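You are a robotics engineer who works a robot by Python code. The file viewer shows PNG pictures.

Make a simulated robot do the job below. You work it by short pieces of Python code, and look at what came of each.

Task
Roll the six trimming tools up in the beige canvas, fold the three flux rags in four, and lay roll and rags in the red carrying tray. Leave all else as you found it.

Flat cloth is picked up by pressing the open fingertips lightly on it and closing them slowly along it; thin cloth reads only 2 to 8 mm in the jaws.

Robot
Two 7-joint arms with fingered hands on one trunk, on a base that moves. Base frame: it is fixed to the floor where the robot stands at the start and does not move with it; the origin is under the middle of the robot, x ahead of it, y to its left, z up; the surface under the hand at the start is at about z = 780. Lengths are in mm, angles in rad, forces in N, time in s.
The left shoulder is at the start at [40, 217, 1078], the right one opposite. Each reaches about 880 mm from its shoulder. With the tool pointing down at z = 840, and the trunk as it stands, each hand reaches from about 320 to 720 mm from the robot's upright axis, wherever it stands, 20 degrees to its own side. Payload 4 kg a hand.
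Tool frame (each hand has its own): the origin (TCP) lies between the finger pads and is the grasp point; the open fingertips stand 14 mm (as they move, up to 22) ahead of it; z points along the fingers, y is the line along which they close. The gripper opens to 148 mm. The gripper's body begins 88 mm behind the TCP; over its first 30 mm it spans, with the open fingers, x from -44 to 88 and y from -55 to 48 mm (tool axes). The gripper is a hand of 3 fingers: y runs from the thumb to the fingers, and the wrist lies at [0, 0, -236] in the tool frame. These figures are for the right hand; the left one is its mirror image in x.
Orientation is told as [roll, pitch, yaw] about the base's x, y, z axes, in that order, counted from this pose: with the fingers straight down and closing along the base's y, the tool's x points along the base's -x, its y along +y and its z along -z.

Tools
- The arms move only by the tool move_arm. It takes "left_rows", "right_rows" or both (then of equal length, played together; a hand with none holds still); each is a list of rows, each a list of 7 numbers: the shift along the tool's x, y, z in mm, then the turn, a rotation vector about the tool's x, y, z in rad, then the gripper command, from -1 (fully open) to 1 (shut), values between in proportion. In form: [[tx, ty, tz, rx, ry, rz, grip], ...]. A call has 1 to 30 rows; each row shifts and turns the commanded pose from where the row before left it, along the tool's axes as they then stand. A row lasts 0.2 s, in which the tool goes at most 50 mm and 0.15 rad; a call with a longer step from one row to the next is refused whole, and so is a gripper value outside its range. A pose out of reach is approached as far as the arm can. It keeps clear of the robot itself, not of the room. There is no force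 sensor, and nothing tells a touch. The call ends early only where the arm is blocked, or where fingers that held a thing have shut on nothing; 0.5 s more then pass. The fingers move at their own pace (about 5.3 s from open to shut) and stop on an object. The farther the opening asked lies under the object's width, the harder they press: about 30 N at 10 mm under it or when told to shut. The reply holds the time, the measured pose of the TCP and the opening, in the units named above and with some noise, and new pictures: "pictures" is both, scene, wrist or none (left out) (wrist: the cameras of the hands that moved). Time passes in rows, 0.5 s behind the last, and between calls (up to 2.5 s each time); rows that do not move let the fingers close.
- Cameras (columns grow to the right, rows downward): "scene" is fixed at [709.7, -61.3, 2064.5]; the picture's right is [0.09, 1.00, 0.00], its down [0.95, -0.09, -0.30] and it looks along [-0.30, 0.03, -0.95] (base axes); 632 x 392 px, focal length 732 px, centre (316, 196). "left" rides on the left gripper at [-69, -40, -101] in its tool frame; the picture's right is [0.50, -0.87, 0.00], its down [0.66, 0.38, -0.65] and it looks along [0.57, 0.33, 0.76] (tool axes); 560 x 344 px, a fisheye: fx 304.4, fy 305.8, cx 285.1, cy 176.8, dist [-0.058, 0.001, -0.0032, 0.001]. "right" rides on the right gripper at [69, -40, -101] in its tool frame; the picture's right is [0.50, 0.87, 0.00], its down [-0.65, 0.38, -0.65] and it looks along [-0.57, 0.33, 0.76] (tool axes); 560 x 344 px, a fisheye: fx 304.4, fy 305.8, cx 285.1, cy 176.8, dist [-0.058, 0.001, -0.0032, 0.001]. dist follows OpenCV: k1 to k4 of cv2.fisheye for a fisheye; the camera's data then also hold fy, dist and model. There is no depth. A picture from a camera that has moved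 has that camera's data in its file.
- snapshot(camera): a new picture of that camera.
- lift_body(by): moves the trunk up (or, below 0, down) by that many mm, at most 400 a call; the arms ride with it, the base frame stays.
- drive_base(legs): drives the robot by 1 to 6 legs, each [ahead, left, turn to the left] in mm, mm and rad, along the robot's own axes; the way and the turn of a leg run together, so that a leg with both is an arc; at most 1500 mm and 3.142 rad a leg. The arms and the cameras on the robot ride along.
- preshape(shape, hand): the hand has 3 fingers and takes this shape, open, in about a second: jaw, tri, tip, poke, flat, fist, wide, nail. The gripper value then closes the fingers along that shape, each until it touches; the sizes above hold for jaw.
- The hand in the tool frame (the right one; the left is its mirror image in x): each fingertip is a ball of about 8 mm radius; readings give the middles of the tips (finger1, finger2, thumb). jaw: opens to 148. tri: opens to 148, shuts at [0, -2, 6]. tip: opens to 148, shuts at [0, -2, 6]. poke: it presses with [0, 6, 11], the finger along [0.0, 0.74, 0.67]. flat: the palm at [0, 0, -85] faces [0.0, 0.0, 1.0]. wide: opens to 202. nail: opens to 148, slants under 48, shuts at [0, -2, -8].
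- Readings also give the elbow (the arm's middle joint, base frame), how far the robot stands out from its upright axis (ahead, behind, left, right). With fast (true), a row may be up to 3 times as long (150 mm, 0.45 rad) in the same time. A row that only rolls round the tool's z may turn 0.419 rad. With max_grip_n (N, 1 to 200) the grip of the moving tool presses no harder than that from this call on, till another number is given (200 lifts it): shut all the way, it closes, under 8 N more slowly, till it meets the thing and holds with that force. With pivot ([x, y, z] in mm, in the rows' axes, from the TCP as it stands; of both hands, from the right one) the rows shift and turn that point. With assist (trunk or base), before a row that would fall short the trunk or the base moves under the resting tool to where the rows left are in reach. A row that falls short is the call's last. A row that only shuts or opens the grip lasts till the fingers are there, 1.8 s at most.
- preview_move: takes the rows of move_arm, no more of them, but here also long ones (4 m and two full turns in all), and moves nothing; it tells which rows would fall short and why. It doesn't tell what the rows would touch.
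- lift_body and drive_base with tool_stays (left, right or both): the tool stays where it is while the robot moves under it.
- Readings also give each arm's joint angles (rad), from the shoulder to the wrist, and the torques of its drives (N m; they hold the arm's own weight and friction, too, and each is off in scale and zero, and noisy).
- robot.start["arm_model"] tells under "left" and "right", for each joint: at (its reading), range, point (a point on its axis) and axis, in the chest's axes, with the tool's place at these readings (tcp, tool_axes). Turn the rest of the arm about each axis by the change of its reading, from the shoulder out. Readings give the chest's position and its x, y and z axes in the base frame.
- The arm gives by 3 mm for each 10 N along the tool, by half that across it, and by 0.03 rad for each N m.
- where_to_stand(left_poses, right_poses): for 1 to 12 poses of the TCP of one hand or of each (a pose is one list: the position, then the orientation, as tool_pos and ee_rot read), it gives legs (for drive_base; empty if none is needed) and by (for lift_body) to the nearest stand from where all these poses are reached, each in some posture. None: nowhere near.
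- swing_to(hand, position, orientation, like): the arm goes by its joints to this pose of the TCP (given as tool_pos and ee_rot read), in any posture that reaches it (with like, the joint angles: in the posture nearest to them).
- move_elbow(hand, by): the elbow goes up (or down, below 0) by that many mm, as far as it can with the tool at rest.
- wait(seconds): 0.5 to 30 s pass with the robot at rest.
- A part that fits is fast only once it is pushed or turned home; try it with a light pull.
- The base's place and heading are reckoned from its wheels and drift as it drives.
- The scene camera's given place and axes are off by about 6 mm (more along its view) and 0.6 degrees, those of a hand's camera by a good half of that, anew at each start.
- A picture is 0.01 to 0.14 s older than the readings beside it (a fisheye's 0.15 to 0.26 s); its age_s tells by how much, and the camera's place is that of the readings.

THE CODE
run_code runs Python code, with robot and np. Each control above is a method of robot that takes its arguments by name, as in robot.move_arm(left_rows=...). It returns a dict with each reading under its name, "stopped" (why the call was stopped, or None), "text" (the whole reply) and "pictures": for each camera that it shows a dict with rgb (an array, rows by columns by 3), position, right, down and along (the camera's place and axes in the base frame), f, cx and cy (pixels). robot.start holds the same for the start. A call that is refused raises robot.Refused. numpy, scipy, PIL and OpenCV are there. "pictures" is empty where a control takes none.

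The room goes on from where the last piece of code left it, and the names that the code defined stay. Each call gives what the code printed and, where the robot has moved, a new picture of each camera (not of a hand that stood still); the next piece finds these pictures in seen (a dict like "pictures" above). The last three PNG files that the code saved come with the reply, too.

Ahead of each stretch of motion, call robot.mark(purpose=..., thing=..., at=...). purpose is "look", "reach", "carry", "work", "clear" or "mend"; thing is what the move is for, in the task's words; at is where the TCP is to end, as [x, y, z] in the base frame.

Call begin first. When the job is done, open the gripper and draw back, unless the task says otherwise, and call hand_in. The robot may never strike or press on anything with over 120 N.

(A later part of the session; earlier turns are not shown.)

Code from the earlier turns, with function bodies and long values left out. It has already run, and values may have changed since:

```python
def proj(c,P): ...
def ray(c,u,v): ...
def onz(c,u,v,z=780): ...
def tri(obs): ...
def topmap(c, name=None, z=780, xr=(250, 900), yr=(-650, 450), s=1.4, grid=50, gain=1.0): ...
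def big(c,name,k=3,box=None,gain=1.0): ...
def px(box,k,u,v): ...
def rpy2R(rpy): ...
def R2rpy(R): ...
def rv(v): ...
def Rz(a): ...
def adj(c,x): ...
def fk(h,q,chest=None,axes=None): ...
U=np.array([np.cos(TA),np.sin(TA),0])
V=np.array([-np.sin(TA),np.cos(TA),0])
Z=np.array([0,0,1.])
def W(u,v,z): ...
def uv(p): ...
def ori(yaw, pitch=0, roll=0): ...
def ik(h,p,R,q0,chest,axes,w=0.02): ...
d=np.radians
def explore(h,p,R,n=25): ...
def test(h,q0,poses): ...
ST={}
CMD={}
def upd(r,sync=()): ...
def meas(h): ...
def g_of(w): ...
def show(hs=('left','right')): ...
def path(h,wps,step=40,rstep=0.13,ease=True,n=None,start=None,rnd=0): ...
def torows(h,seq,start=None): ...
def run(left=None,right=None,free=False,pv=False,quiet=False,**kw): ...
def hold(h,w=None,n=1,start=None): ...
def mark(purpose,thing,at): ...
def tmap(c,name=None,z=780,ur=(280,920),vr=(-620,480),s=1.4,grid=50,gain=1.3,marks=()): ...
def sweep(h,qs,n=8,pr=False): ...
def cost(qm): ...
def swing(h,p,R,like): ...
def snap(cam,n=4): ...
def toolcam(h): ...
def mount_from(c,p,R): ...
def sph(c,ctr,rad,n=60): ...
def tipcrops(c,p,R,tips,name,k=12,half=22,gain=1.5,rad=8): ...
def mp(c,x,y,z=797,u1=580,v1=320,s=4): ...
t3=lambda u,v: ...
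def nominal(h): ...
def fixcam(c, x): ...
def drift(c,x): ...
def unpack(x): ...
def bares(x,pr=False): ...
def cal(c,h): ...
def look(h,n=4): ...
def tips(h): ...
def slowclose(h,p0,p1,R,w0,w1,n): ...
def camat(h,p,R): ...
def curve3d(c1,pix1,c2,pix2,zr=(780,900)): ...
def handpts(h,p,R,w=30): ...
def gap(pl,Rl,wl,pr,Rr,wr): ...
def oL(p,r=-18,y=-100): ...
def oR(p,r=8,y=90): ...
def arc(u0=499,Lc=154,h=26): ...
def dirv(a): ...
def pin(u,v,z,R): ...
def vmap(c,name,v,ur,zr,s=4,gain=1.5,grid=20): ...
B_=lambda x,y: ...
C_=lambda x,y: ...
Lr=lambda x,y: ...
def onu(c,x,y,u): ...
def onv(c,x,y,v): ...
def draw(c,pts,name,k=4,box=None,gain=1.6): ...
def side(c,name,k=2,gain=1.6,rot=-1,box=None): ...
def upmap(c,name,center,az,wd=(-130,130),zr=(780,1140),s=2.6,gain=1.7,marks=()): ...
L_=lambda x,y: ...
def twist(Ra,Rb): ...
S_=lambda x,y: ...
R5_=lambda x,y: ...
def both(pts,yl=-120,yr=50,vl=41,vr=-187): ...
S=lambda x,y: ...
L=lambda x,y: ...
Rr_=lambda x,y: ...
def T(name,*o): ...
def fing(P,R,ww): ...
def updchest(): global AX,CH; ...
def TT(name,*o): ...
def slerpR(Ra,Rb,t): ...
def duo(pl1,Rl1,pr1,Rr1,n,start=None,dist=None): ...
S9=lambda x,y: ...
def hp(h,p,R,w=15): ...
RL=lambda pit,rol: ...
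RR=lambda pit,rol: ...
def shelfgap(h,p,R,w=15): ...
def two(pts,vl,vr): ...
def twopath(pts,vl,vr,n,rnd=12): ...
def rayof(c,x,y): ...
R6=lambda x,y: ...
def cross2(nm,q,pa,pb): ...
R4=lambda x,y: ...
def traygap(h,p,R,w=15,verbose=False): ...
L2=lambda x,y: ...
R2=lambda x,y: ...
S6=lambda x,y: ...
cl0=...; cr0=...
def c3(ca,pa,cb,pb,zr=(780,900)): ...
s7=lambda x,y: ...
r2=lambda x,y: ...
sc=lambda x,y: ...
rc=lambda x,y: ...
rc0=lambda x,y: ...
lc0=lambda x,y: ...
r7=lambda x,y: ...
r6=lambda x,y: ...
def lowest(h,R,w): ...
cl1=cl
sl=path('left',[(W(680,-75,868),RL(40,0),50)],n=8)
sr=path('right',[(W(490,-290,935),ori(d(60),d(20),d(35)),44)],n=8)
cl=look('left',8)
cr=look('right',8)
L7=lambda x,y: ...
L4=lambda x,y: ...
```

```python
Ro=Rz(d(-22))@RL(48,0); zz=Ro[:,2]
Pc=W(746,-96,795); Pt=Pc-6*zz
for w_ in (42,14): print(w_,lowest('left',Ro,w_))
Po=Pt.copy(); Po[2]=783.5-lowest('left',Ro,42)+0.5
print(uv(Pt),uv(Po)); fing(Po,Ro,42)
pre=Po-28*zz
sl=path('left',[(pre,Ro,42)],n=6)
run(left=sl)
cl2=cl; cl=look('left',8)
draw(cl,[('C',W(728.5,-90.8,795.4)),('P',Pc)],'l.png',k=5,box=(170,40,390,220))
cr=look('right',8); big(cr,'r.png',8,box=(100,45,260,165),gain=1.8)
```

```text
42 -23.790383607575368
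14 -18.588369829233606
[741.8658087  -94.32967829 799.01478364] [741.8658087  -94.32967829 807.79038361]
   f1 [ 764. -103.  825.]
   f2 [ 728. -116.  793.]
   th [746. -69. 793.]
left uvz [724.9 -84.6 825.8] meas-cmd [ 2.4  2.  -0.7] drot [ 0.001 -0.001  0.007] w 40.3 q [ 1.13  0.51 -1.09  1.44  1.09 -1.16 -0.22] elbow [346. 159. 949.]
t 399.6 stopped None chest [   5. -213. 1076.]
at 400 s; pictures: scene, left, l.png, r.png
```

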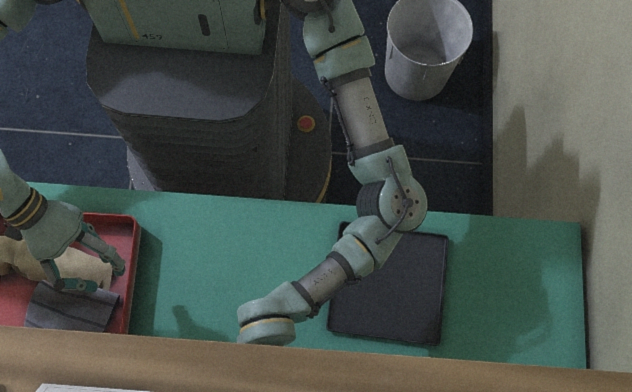

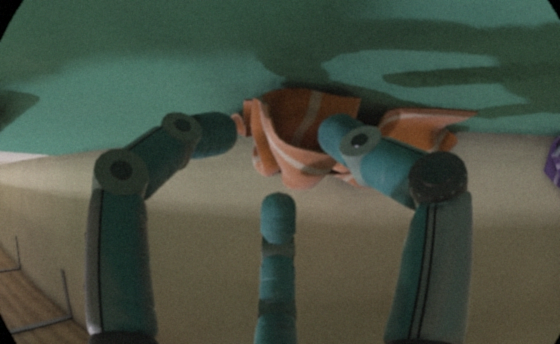

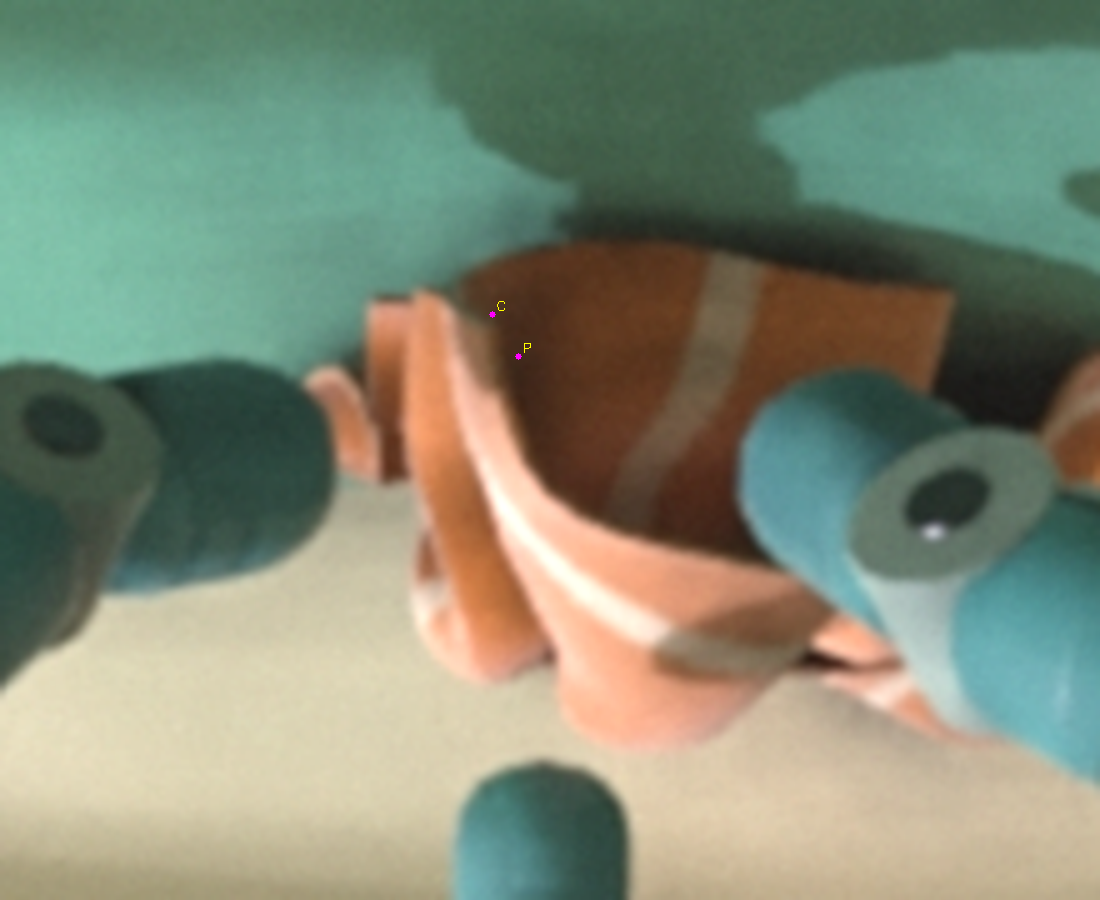

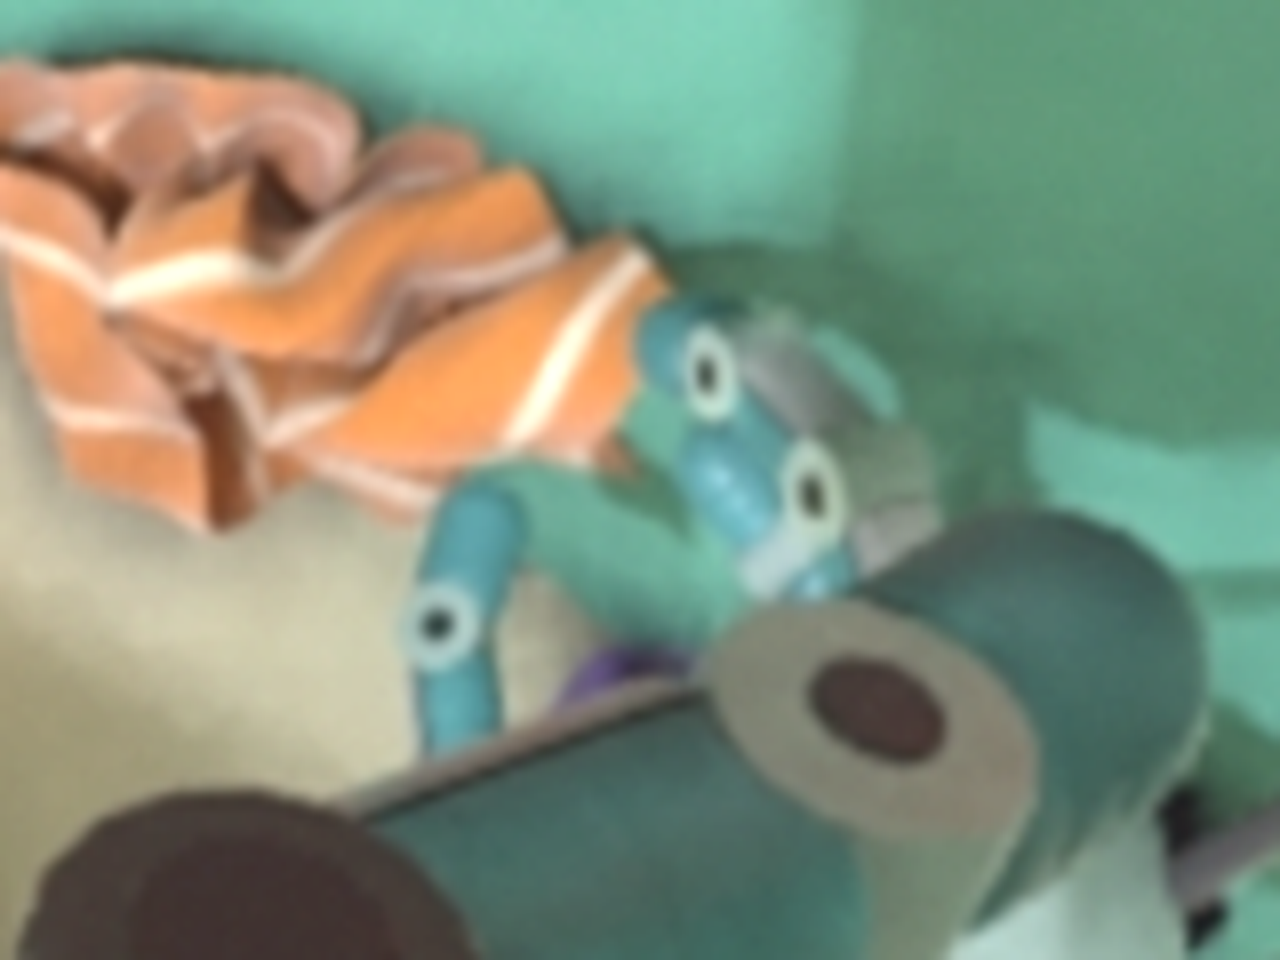

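```python
off=-2.2*U-3.5*V+0.7*Z
p0=Po+off; p1=Pt+off+1.5*Z
sl=path('left',[(p0,Ro,42)],n=4)
sl+=slowclose('left',p0,p1,Ro,42,0,8); sl+=[sl[-1]]*2
run(left=sl,max_grip_n=20)
print(ST['left_fingertips'])
cl=look('left',6); big(cl,'l.png',5,box=(170,60,390,240),gain=1.8)
cr=look('right',8); big(cr,'r.png',8,box=(100,45,260,165),gain=1.8)
```

```text
left uvz [742.5 -96.5 800.7] meas-cmd [ 2.8  1.3 -0.5] drot [ 0.001 -0.003  0.007] w 16.4 q [ 1.12  0.44 -1.1   1.32  1.05 -1.08 -0.29] elbow [353. 136. 939.]
t 403.8 stopped None chest [   5. -213. 1076.]
[[-7.1, 4.1, 2.3], [6.2, 3.8, 2.1], [0.3, -9.7, 2.7]]
at 404 s; pictures: scene, left, l.png, r.png
```

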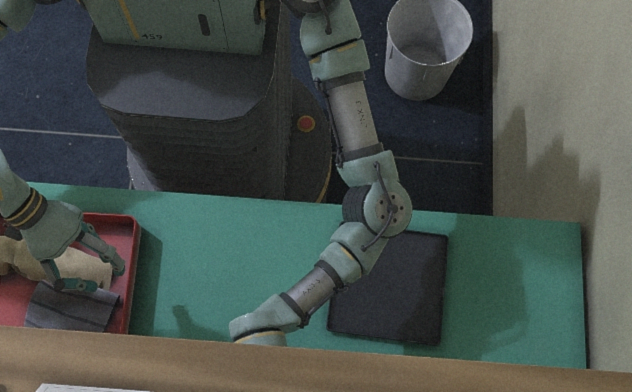

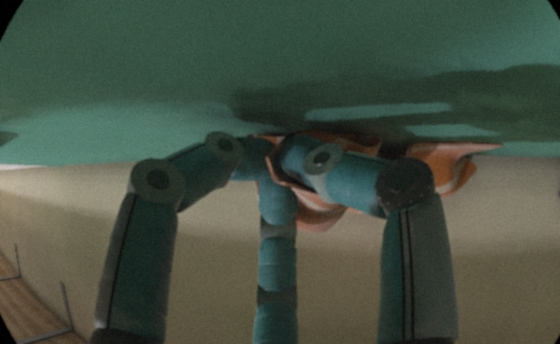

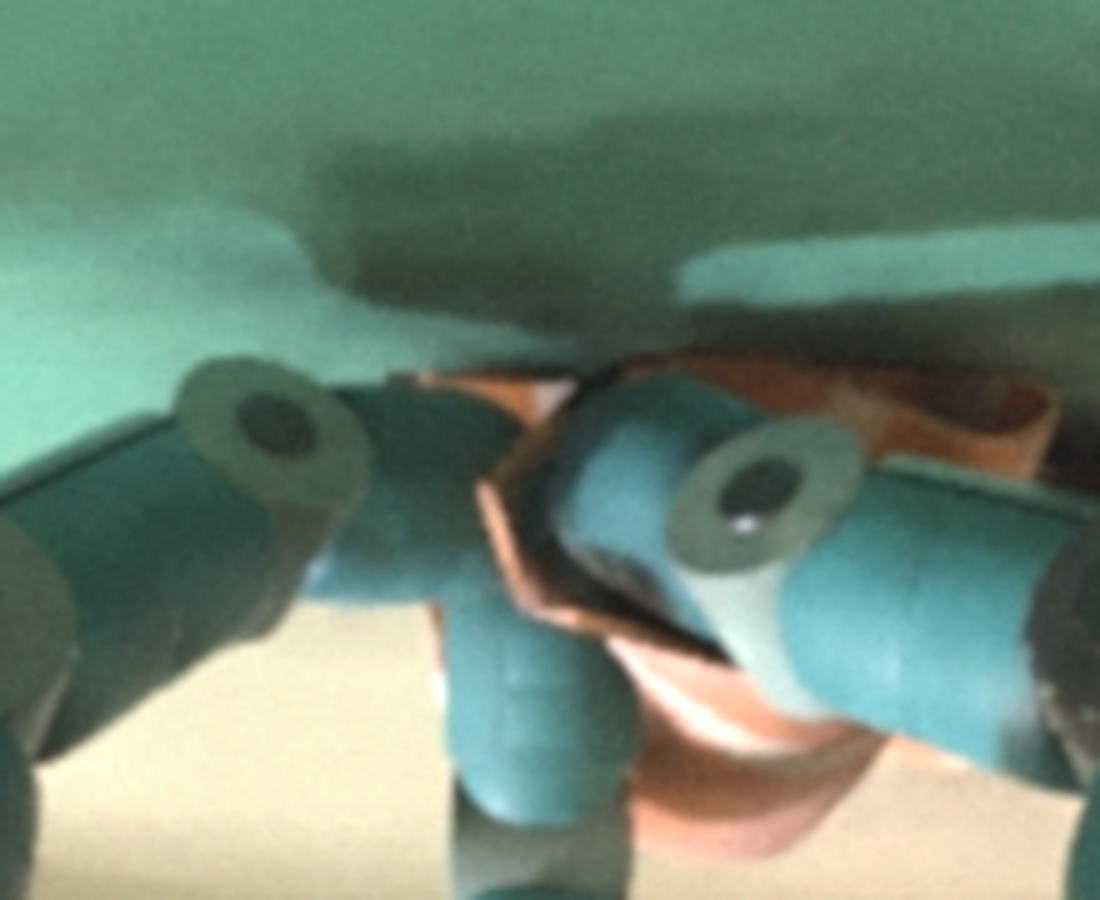

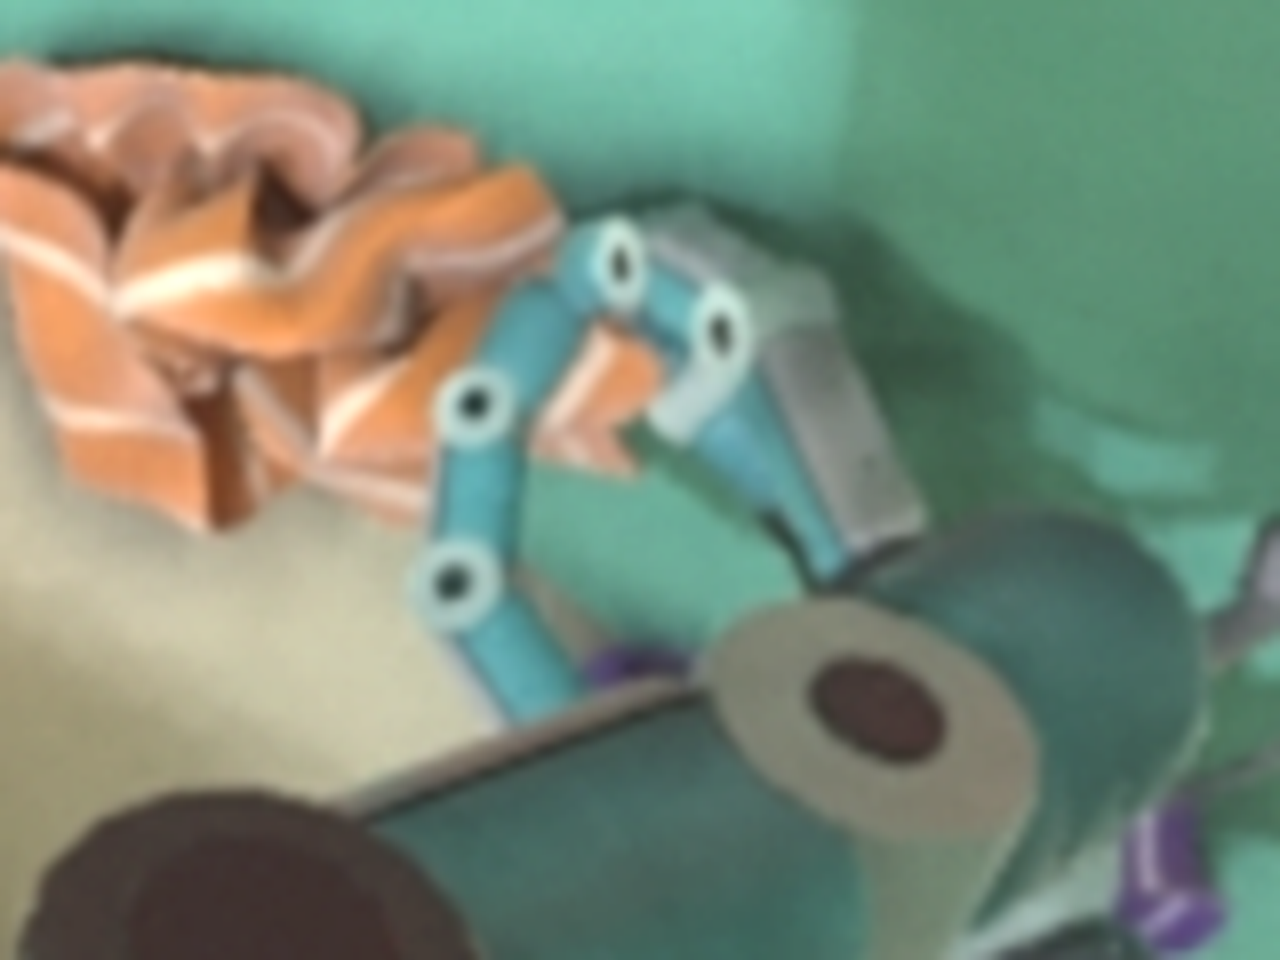

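```python
Rh=ori(d(-70),d(12),d(-25))
wps=[(W(715,-88,850),Rz(d(-15))@RL(46,0)),(W(590,-60,960),ori(d(-130),d(40),d(-10))),(W(490,-35,1075),ori(d(-95),d(25),d(-20))),(W(470,-25,1165),Rh)]
sl=path('left',wps,n=22,rnd=40)
sg=[shelfgap('left',*x[:2]) for x in sl]; print(sg)
print(min(gap(*x[:2],15,*CMD['right'],44)[0] for x in sl))
test('left',ST['left_joint angles'],[(str(i),*sl[i][:2]) for i in (5,10,15,21)])
run(left=sl,pv=True)
```

```text
[141, 119, 106, 98, 94, 93, 94, 98, 101, 93, 87, 85, 86, 91, 97, 102, 102, 103, 104, 103, 102, 103]
154.2
5                      [ 1.3   0.61 -1.15  1.81  1.32 -1.66  0.68] err 0.0 0.0 elbow [ 347.  191. 1003.] wrist [ 487.  -37. 1082.]
10                     [ 1.57  0.71 -1.23  1.95  1.76 -1.82  1.31] err 0.0 0.0 elbow [ 334.  224. 1088.] wrist [ 443.  -16. 1180.]
15                     [ 1.84  0.84 -1.26  1.95  2.22 -1.82  1.7 ] err 0.0 0.0 elbow [ 292.  259. 1156.] wrist [ 406.   33. 1274.]
21                     [ 2.12  0.81 -1.4   1.63  2.74 -1.97  2.04] err 0.0 0.0 elbow [ 269.  252. 1224.] wrist [ 421.   72. 1374.]
22 rows; every row is in reach
left fingertips at the last pose, as now bent (base frame): [[467.0, -107.0, 1166.0], [464.0, -95.0, 1159.0], [452.0, -105.0, 1161.0]]
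at 404 s; pictures: scene
```

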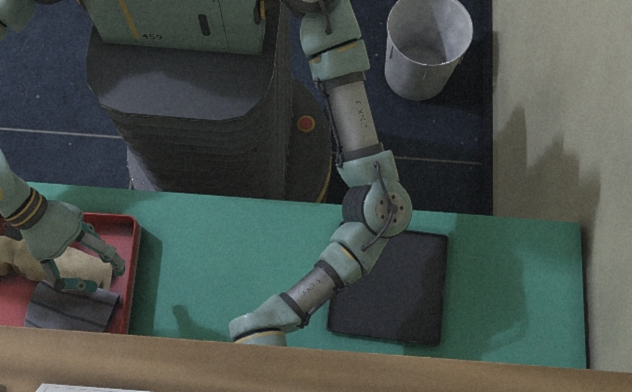

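```python
mark('carry','orange flux rag: lift to hang',W(470,-25,1165))
run(left=sl)
print(ST['left_fingertips'])
cs=look('scene',6); cl=look('left',6); cr=look('right',6)
big(cs,'s.png',5,box=(150,170,370,350),gain=1.6); big(cr,'r.png',2,gain=1.6); big(cl,'l.png',2,gain=1.6)
```

```text
left uvz [ 471.2  -24.8 1164.6] meas-cmd [ 1.2  0.2 -0.4] drot [0.002 0.    0.009] w 14.4 q [ 2.06  0.82 -1.28  1.65  2.75 -2.06  2.14] elbow [ 276.  250. 1212.]
t 408.8 stopped None chest [   4. -213. 1077.]
[[-5.9, 4.5, 2.4], [5.8, 5.2, 2.0], [0.3, -9.7, 2.7]]
at 411 s; pictures: scene, left, s.png, r.png, l.png
```

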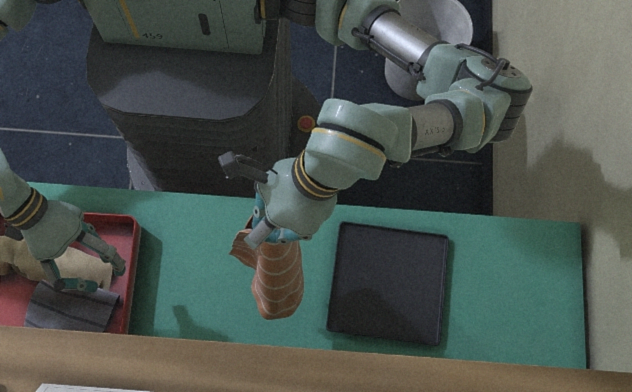

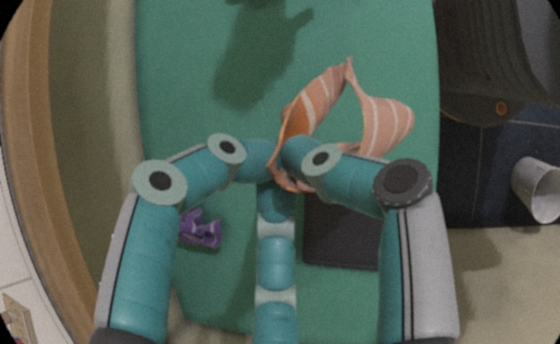

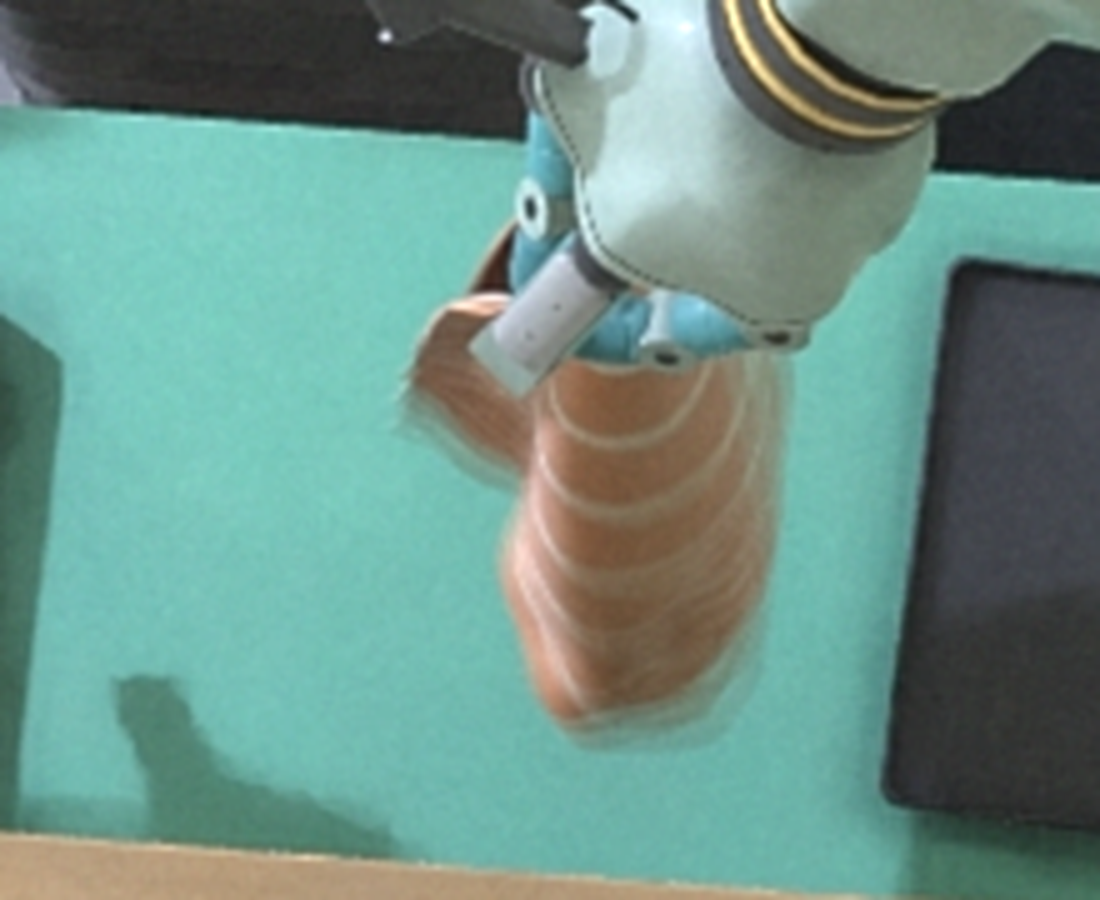

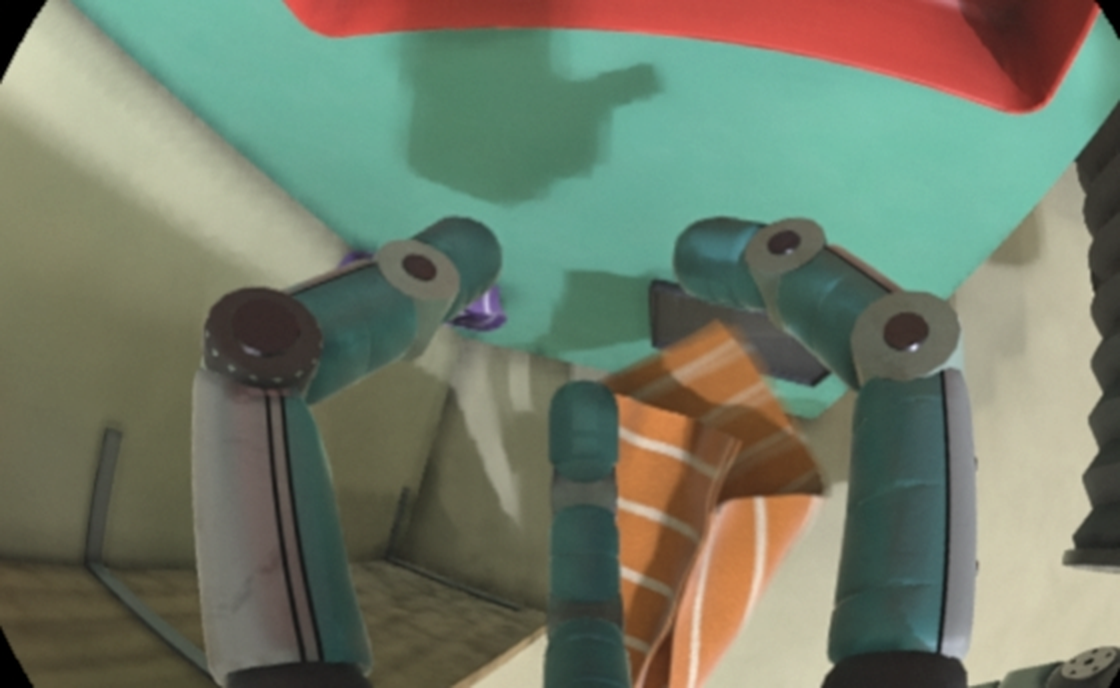

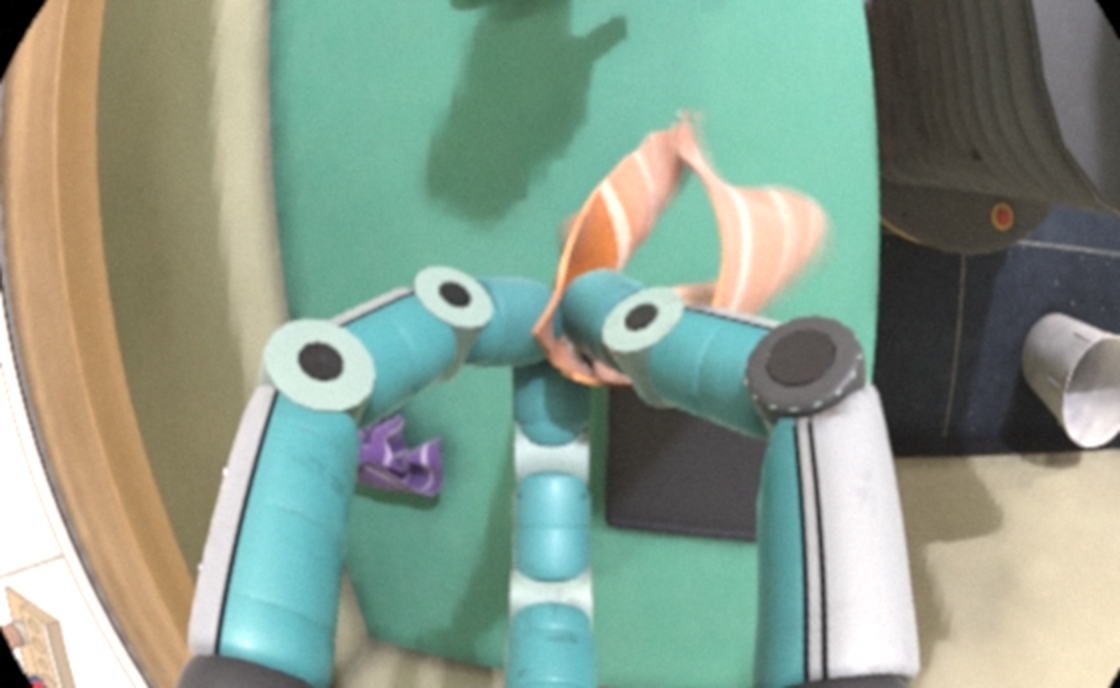

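```python
cs=look('scene',6); cl=look('left',6); cr=look('right',6)
big(cs,'s.png',9,box=(215,205,325,330),gain=1.8); big(cr,'r.png',6,box=(270,150,440,344),gain=1.6); big(cl,'l.png',7,box=(255,40,425,200),gain=1.3)
```

```text
at 413 s; pictures: s.png, r.png, l.png
```

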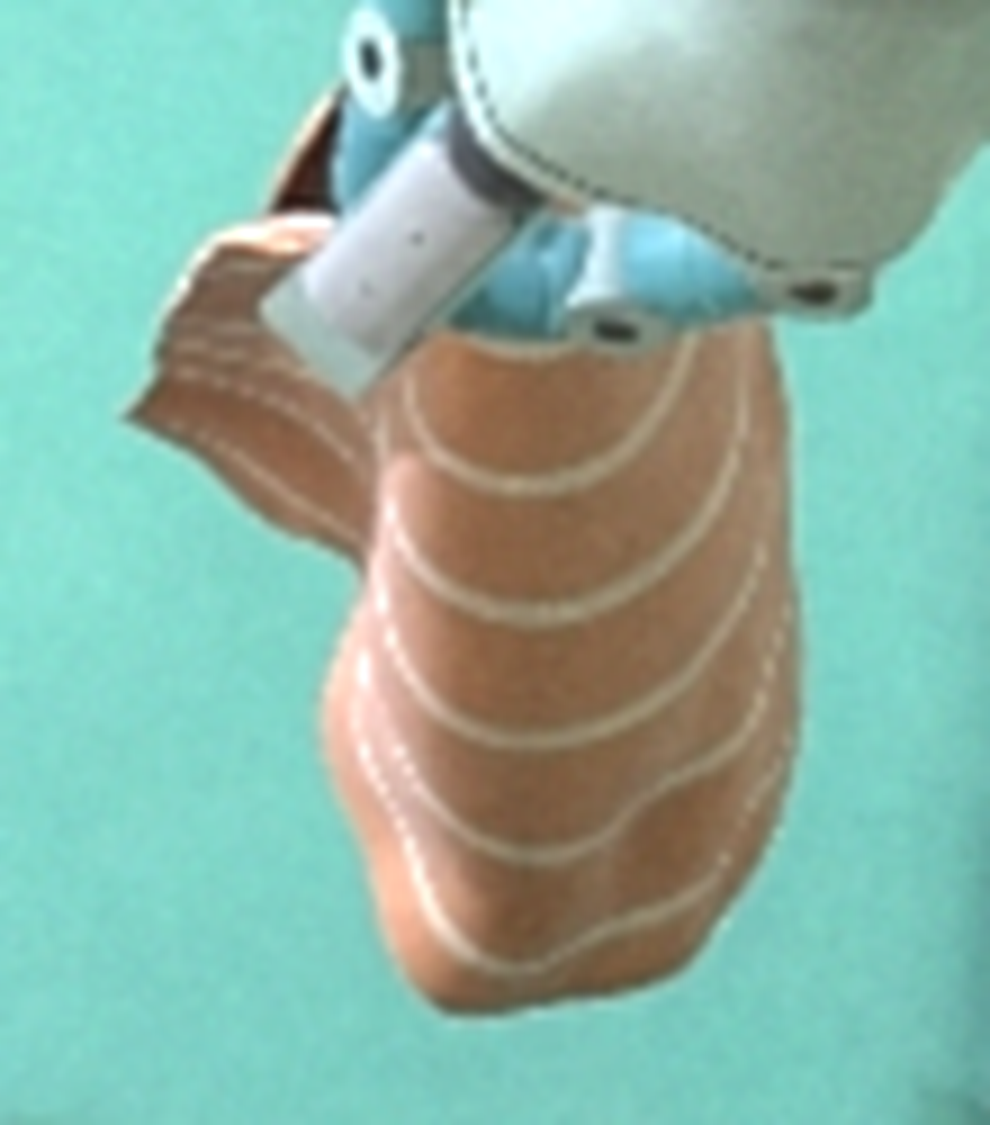

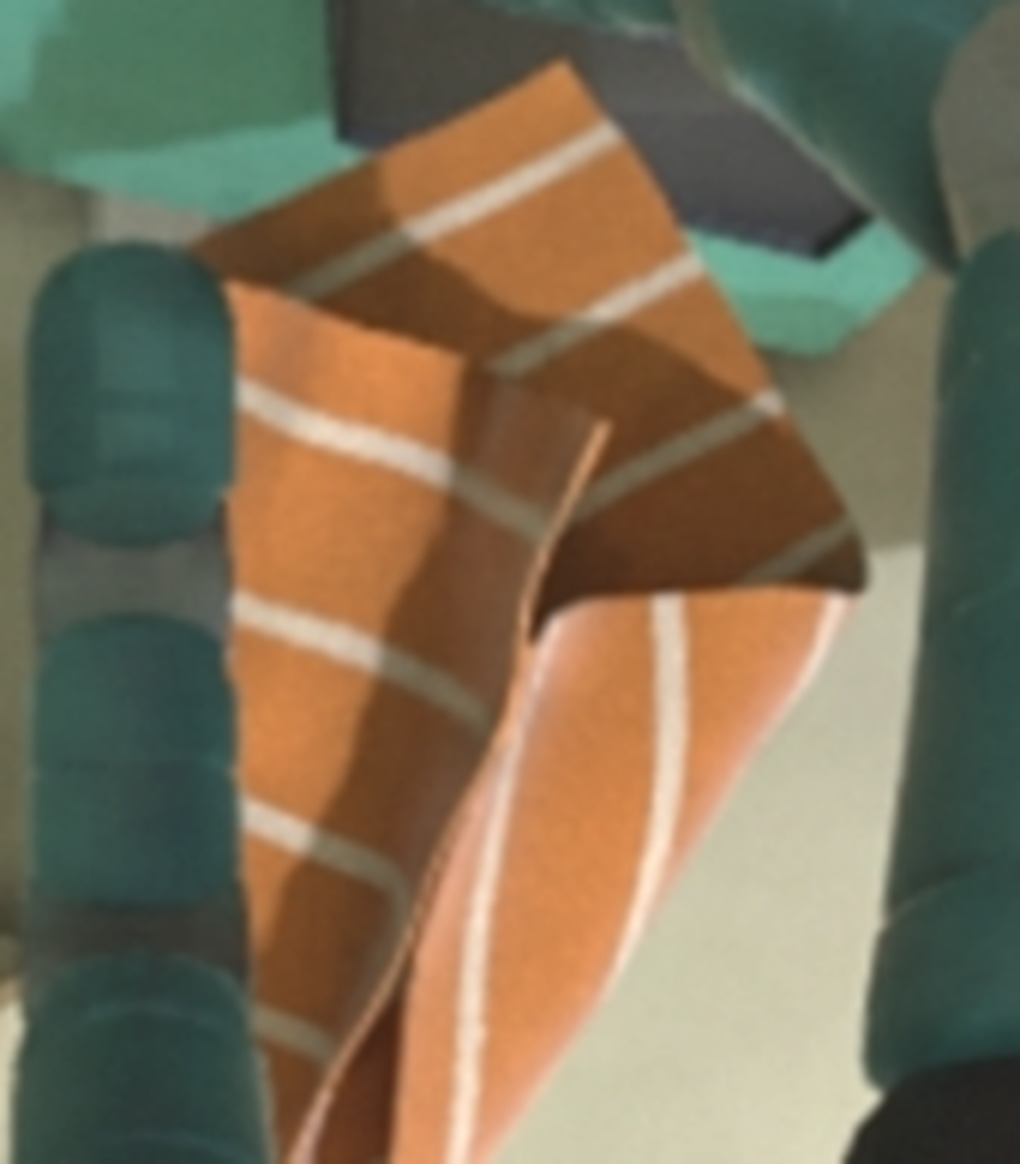

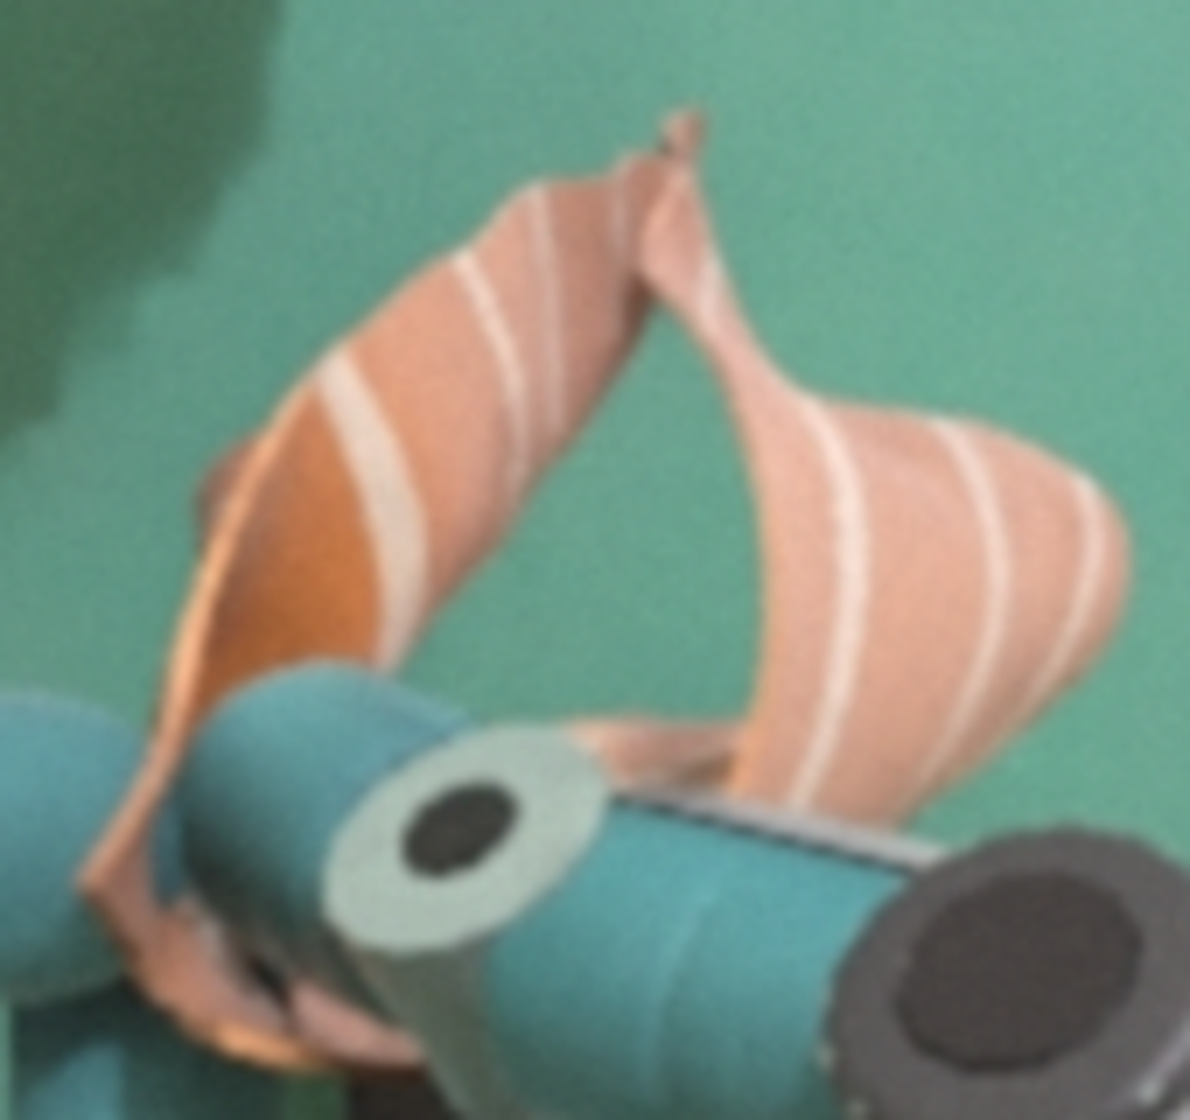

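```python
S9=lambda x,y:(cs,215+x/9-0.5,205+y/9-0.5); R6=lambda x,y:(cr,270+x/6-0.5,150+y/6-0.5); L7=lambda x,y:(cl,255+x/7-0.5,40+y/7-0.5)
B=TT('B',S9(120,418),R6(610,420),L7(692,108)); TT('B rl',R6(610,420),L7(692,108))
Cc=TT('C',R6(533,645),L7(685,168))
TT('C s1',R6(548,625),L7(712,255)); TT('C s2',R6(665,595),L7(812,400)); TT('C s3',R6(835,595),L7(938,420))
TT('B s7',R6(545,530),L7(660,150)); TT('B s6',R6(487,722),L7(622,165)); TT('B s5',R6(407,895),L7(535,188)); TT('B s4',R6(330,1055),L7(462,255))
print('B hem'); _=c3(cs,[S9(*p)[1:] for p in [(170,438),(220,478),(270,522),(320,545)]],cr,[R6(*p)[1:] for p in [(610,420),(540,388),(462,355),(350,322),(230,283)]],zr=(860,960))
print('D',[np.round(uv(onv(*R6(565,60),v_))) for v_ in (-20,0,20)])
```

```text
B [444.  -95.9 921.1] [2.7 0.8 3.2]
B rl [445.  -97.8 920.9] [1.6 1.6]
C [446.5 -84.1 960.9] [0.3 0.3]
C s1 [443.6 -70.8 956.5] [0.2 0.2]
C s2 [425.  -48.6 945. ] [3.7 3.7]
C s3 [397.4 -47.2 937.1] [10.7 10.7]
B s7 [450.5 -88.7 941. ] [1. 1.]
B s6 [452.8 -83.5 976.3] [2.3 2.3]
B s5 [ 459.7  -77.8 1011.1] [4.3 4.3]
B s4 [ 464.2  -67.8 1046.9] [4.3 4.3]
B hem
    [444. -85. 918.] 0.2
    [450. -76. 916.] 0.0
    [457. -66. 914.] 0.2
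    [460. -57. 912.] 0.1
D [array([466., -20., 834.]), array([466.,   0., 827.]), array([466.,  20., 820.])]
at 413 s; pictures: none, as the robot has not moved
```

```python
Rb=Rz(d(-20))@ori(d(30),0,d(78)); zz=Rb[:,2]
Pc=W(451.5,-81,931); Pt=Pc-6*zz
pre=Pt-45*zz
test('right',ST['right_joint angles'],[('pre',pre,Rb),('P',Pt,Rb)])
sr=path('right',[(pre,Rb,40)],n=10)
print([traygap('right',*x[:2],40) for x in sr])
mark('reach','orange flux rag: second corner',Pt)
run(right=sr)
cr1=cr
cs=look('scene',6); cl=look('left',6); cr=look('right',6)
draw(cr,[('B',W(445,-97,921)),('P',Pc),('C',Cc)],'r.png',k=4,box=(160,20,440,260))
big(cl,'l.png',5,box=(235,0,445,200),gain=1.3)
```

```text
pre                    [ 0.62  0.34 -0.67  2.25 -2.51  1.16  2.3 ] err 0.0 0.0 elbow [ 260. -533.  808.] wrist [ 356. -345.  991.]
P                      [ 0.64  0.24 -0.73  2.15 -2.57  1.14  2.29] err 0.0 0.0 elbow [ 271. -495.  804.] wrist [ 371. -303.  981.]
[(79, 907), (80, 909), (86, 911), (89, 914), (82, 907), (72, 899), (62, 891), (56, 884), (59, 879), (64, 876)]
right uvz [ 435.6 -125.6  940.5] meas-cmd [ 1.1  2.3 -1.1] drot [ 0.007  0.005 -0.   ] w 39.1 q [ 0.7   0.42 -0.8   2.26 -2.52  1.03  2.46] elbow [ 276. -558.  830.]
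t 415.8 stopped None chest [   4. -212. 1077.]
at 416 s; pictures: scene, right, r.png, l.png
```

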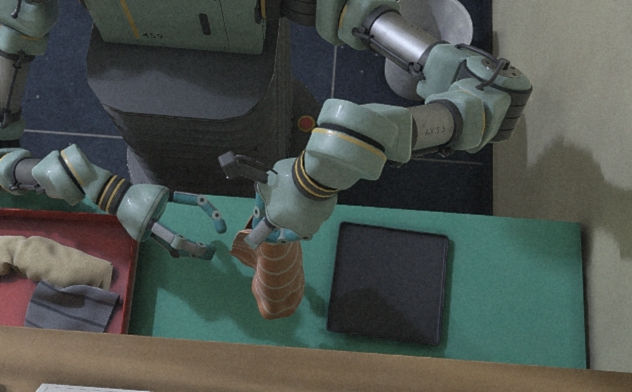

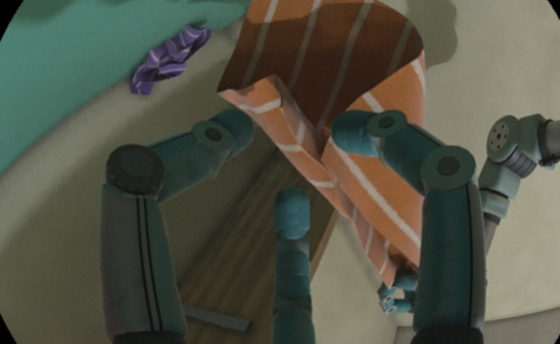

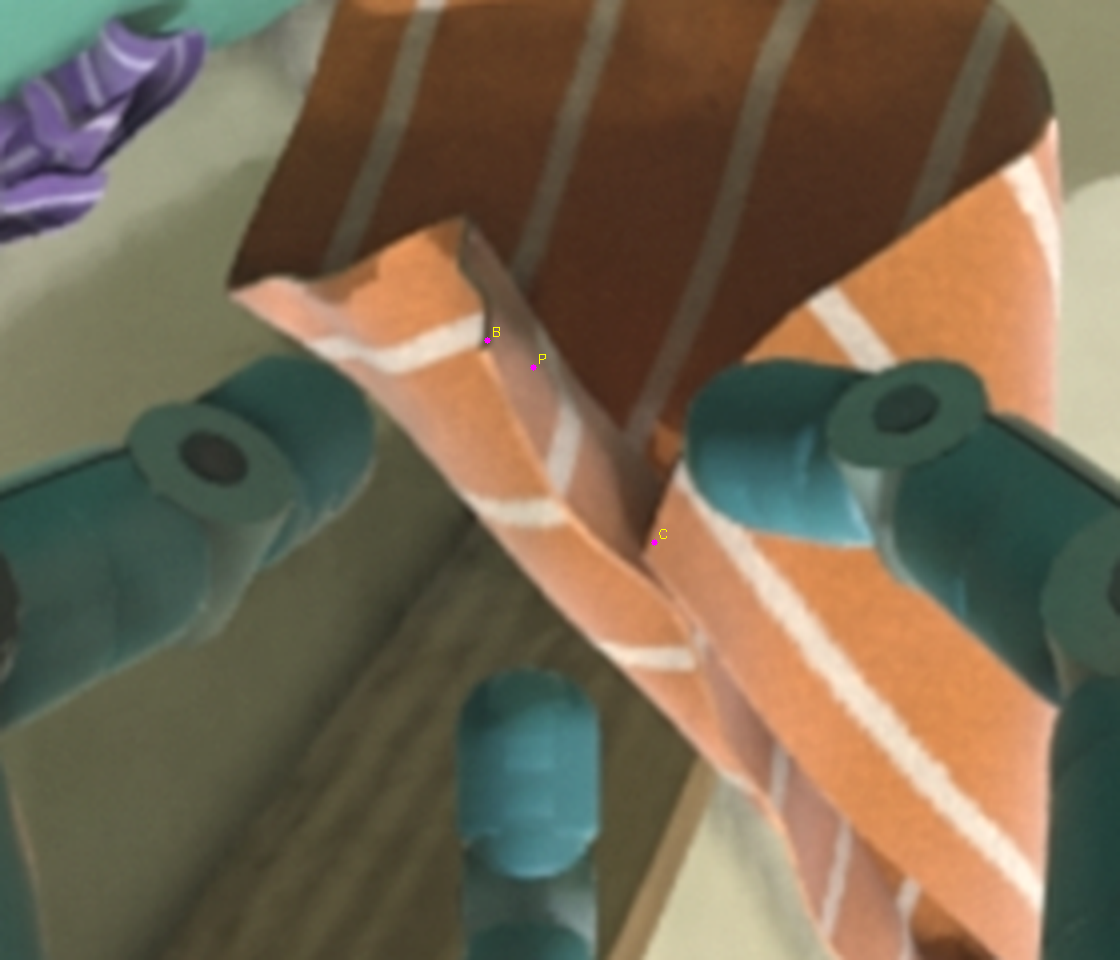

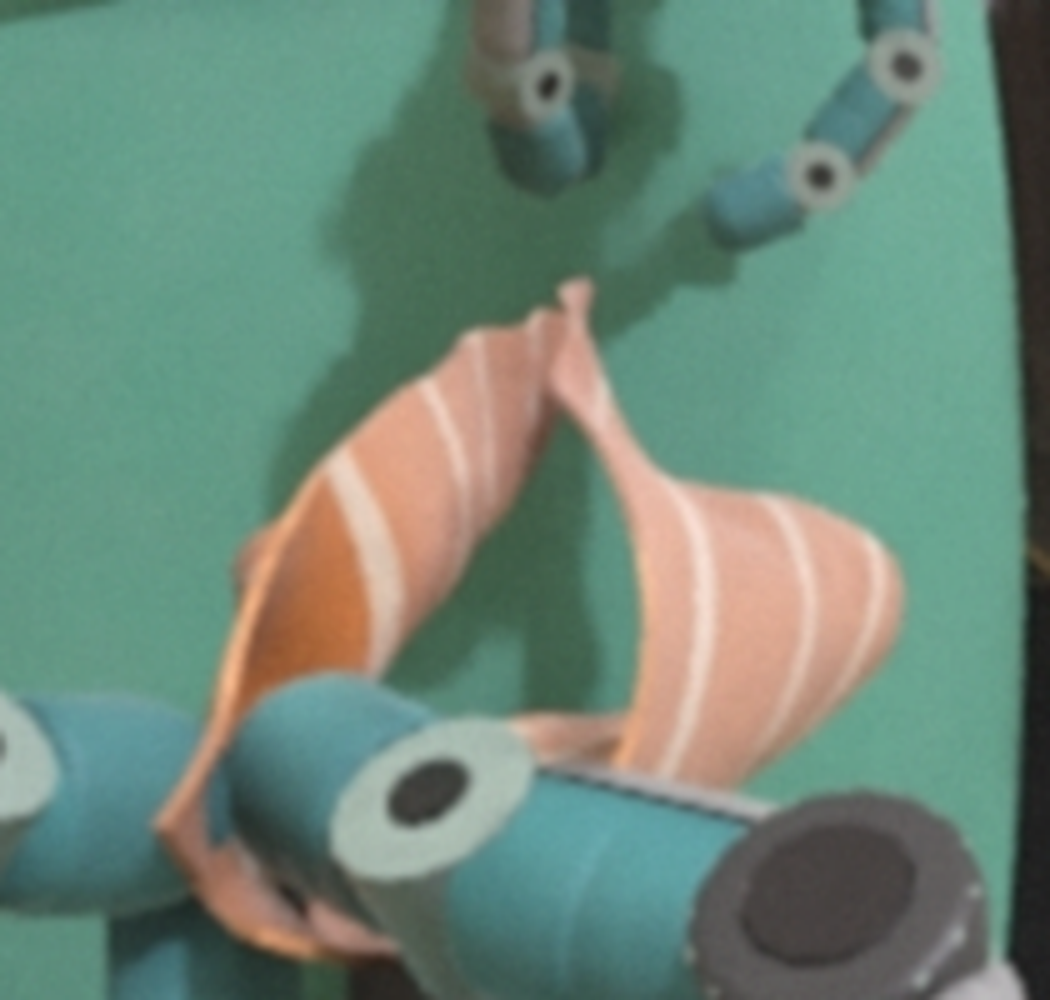

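```python
r=robot.move_elbow(hand='right',by=130); upd(r); show(('right',))
off=-1*U-2*V+0.5*Z
p0=Pt+off
sr=path('right',[(p0,Rb,38)],n=5)
sr+=slowclose('right',p0,p0,Rb,38,0,7); sr+=[sr[-1]]*2
run(right=sr,max_grip_n=20)
print(ST['right_fingertips'])
cl=look('left',6); cr=look('right',6)
big(cr,'r.png',4,box=(160,20,440,260),gain=1.6); big(cl,'l.png',5,box=(235,0,445,200),gain=1.3)
```

```text
right uvz [ 435.6 -125.2  940.1] meas-cmd [ 1.2  2.7 -1.5] drot [ 0.007  0.005 -0.   ] w 39.1 q [ 1.02  0.59 -1.22  2.26 -2.67  0.68  3.  ] elbow [ 316. -610.  920.]
t 417.1 stopped None chest [   4. -212. 1078.]
right uvz [449.2 -85.8 931.1] meas-cmd [ 0.7  2.7 -1.6] drot [0.005 0.006 0.   ] w 12.6 q [ 0.94  0.44 -1.14  2.16 -2.66  0.77  2.85] elbow [ 322. -562.  887.]
t 422.0 stopped None chest [   4. -212. 1077.]
[[7.7, 4.9, 3.4], [-7.4, 1.1, 1.3], [-0.2, -6.9, 2.4]]
at 422 s; pictures: scene, right, r.png, l.png
```

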